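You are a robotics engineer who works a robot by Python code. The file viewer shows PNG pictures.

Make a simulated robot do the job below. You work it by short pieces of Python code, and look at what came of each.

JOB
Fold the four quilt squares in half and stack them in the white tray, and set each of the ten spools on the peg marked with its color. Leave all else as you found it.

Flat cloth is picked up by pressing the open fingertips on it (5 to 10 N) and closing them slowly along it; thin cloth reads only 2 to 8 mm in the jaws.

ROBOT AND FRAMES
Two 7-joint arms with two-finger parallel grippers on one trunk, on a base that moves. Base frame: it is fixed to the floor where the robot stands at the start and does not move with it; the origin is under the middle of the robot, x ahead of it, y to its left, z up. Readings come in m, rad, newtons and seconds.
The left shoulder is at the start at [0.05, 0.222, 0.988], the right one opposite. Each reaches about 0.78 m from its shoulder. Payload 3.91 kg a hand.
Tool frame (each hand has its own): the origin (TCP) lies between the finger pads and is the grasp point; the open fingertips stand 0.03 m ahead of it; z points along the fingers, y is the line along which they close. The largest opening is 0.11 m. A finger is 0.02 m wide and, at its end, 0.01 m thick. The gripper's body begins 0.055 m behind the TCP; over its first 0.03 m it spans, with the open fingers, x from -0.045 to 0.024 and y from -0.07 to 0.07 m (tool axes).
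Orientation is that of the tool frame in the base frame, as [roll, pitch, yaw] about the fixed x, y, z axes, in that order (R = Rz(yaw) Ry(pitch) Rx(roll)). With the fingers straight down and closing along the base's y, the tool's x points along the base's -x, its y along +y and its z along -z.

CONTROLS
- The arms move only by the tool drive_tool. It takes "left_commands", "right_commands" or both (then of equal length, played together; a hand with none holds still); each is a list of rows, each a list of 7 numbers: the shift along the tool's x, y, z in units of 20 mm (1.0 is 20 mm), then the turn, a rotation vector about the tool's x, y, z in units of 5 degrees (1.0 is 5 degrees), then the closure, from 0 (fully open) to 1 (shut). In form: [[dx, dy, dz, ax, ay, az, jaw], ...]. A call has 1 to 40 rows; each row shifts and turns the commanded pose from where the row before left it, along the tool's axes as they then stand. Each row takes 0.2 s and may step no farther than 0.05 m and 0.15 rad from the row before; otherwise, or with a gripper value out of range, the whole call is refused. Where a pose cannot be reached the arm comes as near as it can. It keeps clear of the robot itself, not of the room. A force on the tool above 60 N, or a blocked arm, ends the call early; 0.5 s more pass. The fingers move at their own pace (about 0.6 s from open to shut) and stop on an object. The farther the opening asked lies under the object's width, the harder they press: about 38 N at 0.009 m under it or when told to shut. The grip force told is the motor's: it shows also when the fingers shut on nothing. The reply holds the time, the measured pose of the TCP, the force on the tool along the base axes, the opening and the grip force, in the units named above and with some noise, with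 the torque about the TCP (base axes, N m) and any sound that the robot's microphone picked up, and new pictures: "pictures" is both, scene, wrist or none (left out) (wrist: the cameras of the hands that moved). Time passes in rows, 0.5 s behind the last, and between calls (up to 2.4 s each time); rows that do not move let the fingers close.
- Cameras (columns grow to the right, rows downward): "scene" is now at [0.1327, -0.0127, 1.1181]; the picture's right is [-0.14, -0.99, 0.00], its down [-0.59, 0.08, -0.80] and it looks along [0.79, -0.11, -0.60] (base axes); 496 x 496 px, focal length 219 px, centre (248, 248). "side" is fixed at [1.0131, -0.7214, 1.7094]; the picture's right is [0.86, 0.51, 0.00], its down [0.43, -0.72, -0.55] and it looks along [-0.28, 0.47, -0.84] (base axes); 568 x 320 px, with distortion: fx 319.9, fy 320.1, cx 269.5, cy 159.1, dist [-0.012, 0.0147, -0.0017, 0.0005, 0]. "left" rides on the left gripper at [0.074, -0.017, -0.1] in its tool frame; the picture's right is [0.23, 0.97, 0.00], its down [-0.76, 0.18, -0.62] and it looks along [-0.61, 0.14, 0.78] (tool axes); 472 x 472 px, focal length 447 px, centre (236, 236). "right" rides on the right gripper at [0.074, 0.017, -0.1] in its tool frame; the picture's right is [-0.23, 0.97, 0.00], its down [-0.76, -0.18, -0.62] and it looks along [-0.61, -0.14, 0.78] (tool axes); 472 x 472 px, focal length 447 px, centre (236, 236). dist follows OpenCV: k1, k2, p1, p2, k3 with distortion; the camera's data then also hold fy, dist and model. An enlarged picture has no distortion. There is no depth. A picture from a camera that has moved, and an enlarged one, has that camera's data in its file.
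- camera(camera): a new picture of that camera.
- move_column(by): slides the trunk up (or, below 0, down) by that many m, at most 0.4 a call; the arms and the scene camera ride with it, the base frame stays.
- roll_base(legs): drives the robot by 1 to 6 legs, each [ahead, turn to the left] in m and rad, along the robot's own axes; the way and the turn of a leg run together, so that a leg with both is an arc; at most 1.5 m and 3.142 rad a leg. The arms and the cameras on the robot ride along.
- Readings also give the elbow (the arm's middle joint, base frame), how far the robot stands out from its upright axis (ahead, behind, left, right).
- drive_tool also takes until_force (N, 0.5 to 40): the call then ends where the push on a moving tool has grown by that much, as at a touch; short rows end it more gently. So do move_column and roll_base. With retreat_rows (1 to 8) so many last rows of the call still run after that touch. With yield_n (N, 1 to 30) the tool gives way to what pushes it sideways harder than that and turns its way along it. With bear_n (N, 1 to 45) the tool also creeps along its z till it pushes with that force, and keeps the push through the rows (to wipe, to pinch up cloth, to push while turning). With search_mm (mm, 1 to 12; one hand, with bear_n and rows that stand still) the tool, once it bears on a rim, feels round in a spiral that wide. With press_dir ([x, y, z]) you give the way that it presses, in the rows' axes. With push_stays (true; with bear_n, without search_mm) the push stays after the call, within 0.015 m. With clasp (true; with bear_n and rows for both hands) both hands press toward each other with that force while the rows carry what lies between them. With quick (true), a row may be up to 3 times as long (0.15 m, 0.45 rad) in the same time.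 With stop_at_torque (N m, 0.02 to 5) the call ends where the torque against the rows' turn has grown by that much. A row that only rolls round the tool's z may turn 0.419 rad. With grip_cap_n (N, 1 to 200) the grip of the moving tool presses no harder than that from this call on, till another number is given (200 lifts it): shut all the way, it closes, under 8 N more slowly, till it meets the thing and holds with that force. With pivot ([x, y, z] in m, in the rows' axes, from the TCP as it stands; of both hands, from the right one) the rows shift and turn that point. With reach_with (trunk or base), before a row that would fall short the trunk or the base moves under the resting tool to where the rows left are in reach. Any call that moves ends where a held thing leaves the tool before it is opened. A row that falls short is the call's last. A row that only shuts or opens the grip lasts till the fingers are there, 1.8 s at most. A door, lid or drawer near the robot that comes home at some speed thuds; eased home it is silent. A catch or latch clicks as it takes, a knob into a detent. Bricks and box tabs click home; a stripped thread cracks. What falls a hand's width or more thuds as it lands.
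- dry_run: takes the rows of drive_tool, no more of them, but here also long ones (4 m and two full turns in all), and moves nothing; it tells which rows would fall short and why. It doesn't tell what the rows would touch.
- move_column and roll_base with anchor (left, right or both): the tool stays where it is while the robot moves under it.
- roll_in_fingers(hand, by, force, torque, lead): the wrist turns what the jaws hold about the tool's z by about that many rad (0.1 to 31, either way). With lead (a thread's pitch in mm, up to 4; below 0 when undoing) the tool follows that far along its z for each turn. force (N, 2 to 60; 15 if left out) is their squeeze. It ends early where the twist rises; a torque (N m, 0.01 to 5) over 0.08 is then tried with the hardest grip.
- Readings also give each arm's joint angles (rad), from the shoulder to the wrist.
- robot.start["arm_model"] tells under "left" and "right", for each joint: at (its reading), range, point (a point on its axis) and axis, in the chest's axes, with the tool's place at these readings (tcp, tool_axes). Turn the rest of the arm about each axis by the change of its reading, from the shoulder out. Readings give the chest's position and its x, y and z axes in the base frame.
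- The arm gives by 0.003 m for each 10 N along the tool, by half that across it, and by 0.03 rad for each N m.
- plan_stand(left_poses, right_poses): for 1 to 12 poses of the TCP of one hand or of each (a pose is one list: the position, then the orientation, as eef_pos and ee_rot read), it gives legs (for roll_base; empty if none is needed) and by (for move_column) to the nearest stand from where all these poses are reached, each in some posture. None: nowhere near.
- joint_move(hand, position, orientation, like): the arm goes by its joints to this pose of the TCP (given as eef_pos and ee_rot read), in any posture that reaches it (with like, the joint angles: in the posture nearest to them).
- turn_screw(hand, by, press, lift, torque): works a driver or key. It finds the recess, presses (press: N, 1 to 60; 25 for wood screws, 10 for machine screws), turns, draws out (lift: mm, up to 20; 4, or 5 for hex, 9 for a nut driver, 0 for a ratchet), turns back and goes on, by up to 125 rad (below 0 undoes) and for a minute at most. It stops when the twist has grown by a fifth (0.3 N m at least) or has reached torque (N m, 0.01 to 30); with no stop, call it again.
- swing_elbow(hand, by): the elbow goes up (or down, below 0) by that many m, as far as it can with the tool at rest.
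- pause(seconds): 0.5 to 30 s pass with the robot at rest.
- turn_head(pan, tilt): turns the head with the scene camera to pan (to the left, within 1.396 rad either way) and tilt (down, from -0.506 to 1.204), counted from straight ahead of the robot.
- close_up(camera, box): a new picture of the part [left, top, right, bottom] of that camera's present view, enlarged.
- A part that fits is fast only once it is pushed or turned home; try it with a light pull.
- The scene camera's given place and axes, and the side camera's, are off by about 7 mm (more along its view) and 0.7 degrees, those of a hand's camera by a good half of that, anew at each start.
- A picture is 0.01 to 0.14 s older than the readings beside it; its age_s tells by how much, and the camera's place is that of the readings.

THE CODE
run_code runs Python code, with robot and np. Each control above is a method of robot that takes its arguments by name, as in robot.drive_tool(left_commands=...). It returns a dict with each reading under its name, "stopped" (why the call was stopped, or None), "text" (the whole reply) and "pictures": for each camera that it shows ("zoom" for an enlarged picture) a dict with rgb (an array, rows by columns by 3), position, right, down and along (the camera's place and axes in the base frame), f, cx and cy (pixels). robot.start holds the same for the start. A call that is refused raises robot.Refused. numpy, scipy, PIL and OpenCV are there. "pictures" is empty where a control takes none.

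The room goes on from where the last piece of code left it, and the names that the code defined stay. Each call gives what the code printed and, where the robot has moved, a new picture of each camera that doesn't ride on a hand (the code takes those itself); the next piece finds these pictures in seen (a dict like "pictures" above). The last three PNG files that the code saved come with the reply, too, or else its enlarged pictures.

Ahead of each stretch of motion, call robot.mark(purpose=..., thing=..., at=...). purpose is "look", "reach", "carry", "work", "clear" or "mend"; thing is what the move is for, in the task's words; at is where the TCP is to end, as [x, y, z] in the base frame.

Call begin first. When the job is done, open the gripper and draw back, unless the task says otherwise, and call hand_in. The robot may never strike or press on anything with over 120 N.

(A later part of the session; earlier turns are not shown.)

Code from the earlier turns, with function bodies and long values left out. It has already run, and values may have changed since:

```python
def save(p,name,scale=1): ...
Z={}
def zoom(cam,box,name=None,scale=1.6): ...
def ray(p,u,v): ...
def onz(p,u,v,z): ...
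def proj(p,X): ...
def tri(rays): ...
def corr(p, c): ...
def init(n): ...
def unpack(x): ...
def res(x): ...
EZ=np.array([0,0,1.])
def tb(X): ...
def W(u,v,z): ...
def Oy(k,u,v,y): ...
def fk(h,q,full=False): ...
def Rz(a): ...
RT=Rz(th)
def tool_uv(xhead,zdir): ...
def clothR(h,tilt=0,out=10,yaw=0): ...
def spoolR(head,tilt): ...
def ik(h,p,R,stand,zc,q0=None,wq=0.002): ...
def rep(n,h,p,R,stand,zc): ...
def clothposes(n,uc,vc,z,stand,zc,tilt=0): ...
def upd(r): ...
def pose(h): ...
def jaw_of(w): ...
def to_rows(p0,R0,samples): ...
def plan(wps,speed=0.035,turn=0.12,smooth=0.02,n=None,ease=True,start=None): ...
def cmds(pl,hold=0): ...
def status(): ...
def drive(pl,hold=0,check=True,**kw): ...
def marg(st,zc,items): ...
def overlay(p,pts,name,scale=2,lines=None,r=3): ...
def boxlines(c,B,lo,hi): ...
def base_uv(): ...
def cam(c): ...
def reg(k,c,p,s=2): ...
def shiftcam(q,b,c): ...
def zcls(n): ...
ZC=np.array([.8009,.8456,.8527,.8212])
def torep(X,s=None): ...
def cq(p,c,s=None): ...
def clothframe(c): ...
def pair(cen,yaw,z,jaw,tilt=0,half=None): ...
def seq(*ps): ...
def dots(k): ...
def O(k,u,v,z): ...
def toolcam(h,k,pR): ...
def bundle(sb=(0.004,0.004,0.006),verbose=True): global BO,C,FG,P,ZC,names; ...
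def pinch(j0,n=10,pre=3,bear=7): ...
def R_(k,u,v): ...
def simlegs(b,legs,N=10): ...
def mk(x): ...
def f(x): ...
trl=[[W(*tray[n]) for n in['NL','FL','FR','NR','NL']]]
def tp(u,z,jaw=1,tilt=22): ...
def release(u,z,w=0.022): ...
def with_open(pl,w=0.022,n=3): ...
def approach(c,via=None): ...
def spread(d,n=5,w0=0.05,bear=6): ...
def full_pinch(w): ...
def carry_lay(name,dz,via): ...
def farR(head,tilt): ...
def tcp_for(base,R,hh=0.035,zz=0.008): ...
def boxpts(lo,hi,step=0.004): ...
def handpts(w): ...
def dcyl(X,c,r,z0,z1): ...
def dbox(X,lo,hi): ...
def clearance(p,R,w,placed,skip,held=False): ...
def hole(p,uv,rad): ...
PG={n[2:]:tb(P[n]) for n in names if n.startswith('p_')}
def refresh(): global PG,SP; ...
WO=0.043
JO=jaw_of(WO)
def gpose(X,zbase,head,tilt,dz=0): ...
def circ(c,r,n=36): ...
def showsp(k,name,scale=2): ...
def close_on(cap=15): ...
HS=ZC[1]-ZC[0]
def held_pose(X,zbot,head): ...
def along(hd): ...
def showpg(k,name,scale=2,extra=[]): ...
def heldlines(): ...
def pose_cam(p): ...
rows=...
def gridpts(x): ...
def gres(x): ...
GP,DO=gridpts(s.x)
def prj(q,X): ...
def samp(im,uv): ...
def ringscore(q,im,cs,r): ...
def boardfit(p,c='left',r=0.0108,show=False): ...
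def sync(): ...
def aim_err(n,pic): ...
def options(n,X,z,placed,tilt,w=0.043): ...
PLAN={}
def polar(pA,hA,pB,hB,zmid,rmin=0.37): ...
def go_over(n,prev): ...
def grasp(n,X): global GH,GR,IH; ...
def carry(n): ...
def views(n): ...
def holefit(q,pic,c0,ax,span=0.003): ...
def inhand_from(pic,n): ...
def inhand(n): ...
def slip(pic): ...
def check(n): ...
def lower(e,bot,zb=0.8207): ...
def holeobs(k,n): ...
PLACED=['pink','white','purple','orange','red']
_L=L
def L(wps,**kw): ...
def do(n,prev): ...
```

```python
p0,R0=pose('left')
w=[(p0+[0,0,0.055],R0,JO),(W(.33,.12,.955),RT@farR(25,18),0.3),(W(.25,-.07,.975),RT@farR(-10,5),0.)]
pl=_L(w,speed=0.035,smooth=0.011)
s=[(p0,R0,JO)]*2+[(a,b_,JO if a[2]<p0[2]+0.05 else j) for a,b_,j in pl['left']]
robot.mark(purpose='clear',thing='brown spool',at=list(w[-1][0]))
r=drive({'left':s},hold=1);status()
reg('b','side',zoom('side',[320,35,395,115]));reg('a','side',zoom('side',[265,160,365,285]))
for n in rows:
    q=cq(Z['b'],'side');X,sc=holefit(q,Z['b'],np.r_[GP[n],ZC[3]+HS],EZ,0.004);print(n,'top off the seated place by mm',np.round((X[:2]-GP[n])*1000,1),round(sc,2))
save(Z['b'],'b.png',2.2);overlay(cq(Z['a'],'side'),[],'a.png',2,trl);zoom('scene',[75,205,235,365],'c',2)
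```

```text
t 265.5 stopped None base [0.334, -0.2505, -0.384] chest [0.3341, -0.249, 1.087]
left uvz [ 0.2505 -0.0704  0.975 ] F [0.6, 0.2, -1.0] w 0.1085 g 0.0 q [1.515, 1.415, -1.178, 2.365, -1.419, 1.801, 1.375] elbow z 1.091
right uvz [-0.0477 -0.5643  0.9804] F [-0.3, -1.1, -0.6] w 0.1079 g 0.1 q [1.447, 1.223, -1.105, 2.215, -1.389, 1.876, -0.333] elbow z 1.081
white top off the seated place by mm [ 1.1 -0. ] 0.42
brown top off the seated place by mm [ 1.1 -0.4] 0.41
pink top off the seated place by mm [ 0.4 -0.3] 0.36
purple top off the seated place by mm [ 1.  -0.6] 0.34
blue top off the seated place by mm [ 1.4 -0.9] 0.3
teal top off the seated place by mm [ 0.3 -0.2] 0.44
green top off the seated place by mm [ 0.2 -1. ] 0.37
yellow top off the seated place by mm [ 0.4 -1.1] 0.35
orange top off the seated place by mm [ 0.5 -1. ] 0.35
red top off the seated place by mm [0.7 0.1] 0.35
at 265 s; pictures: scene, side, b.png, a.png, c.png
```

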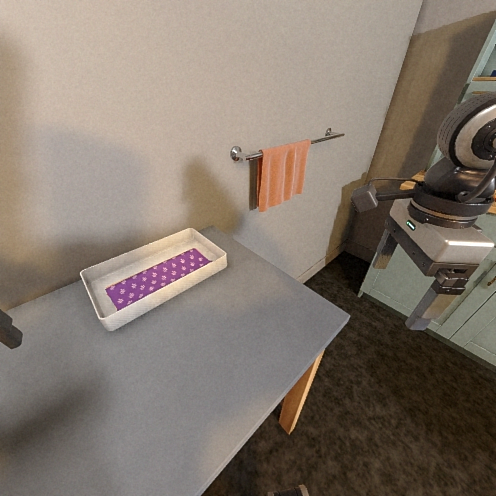

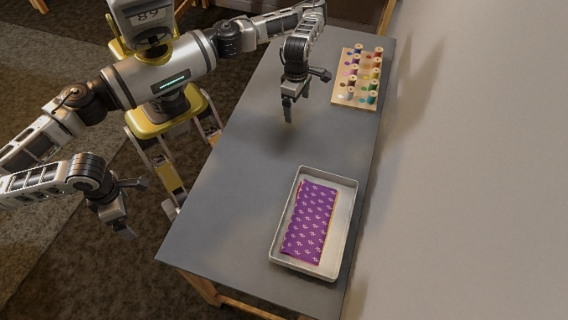

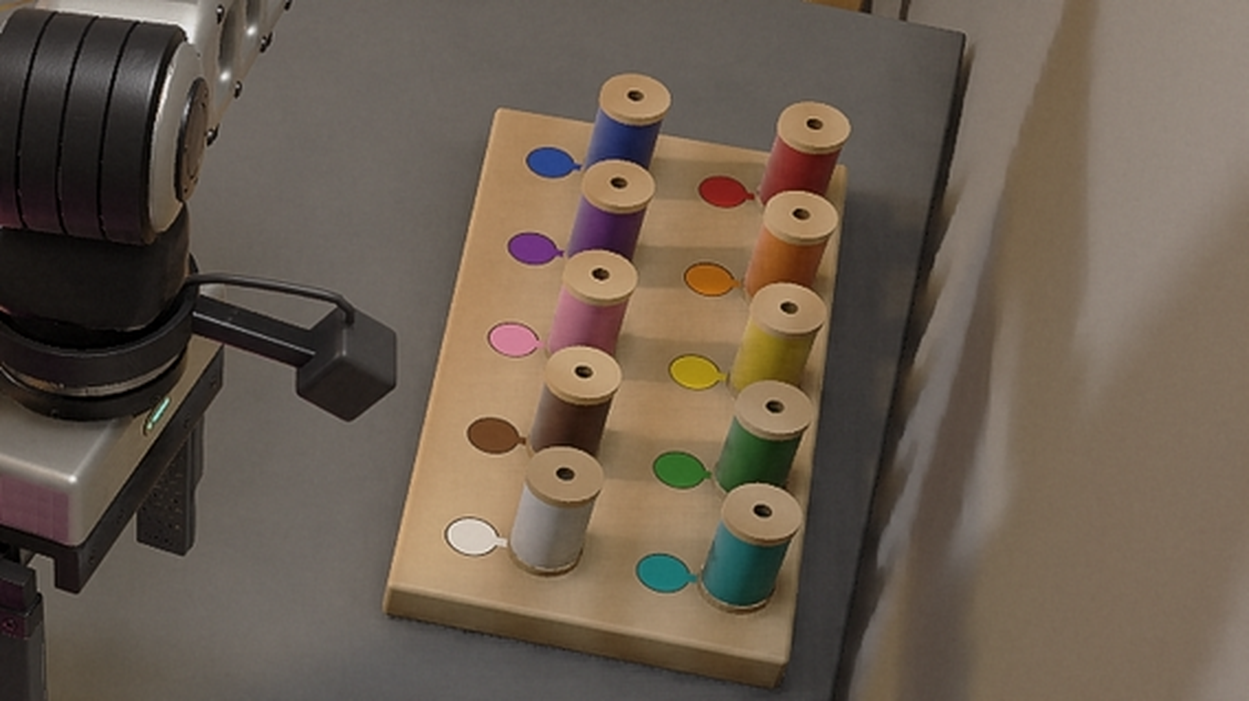

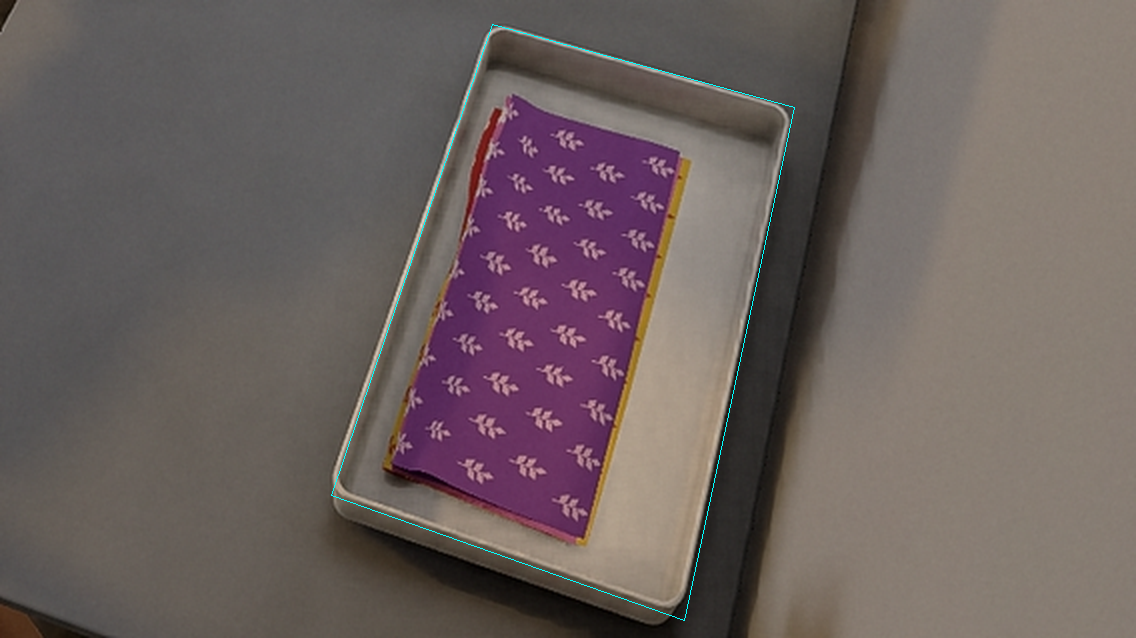

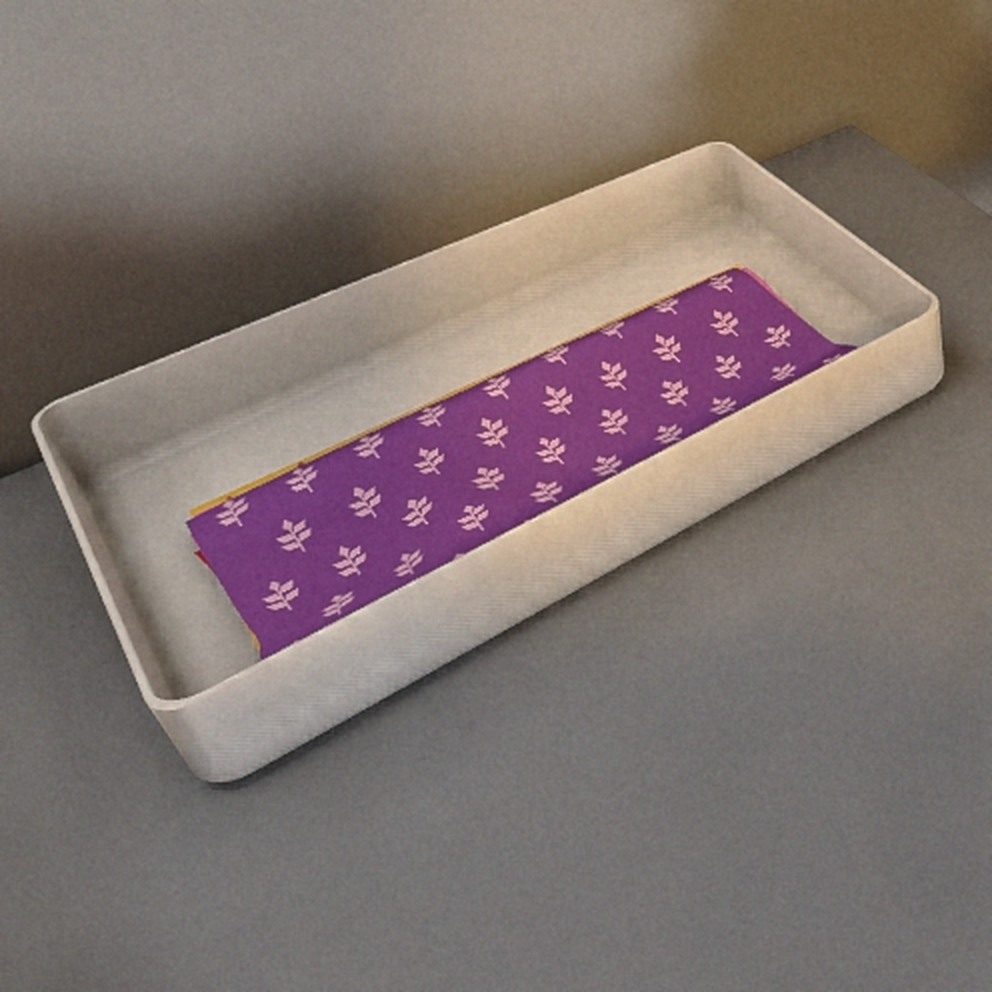

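Request:
hand_in()

```text
Handed in.
```

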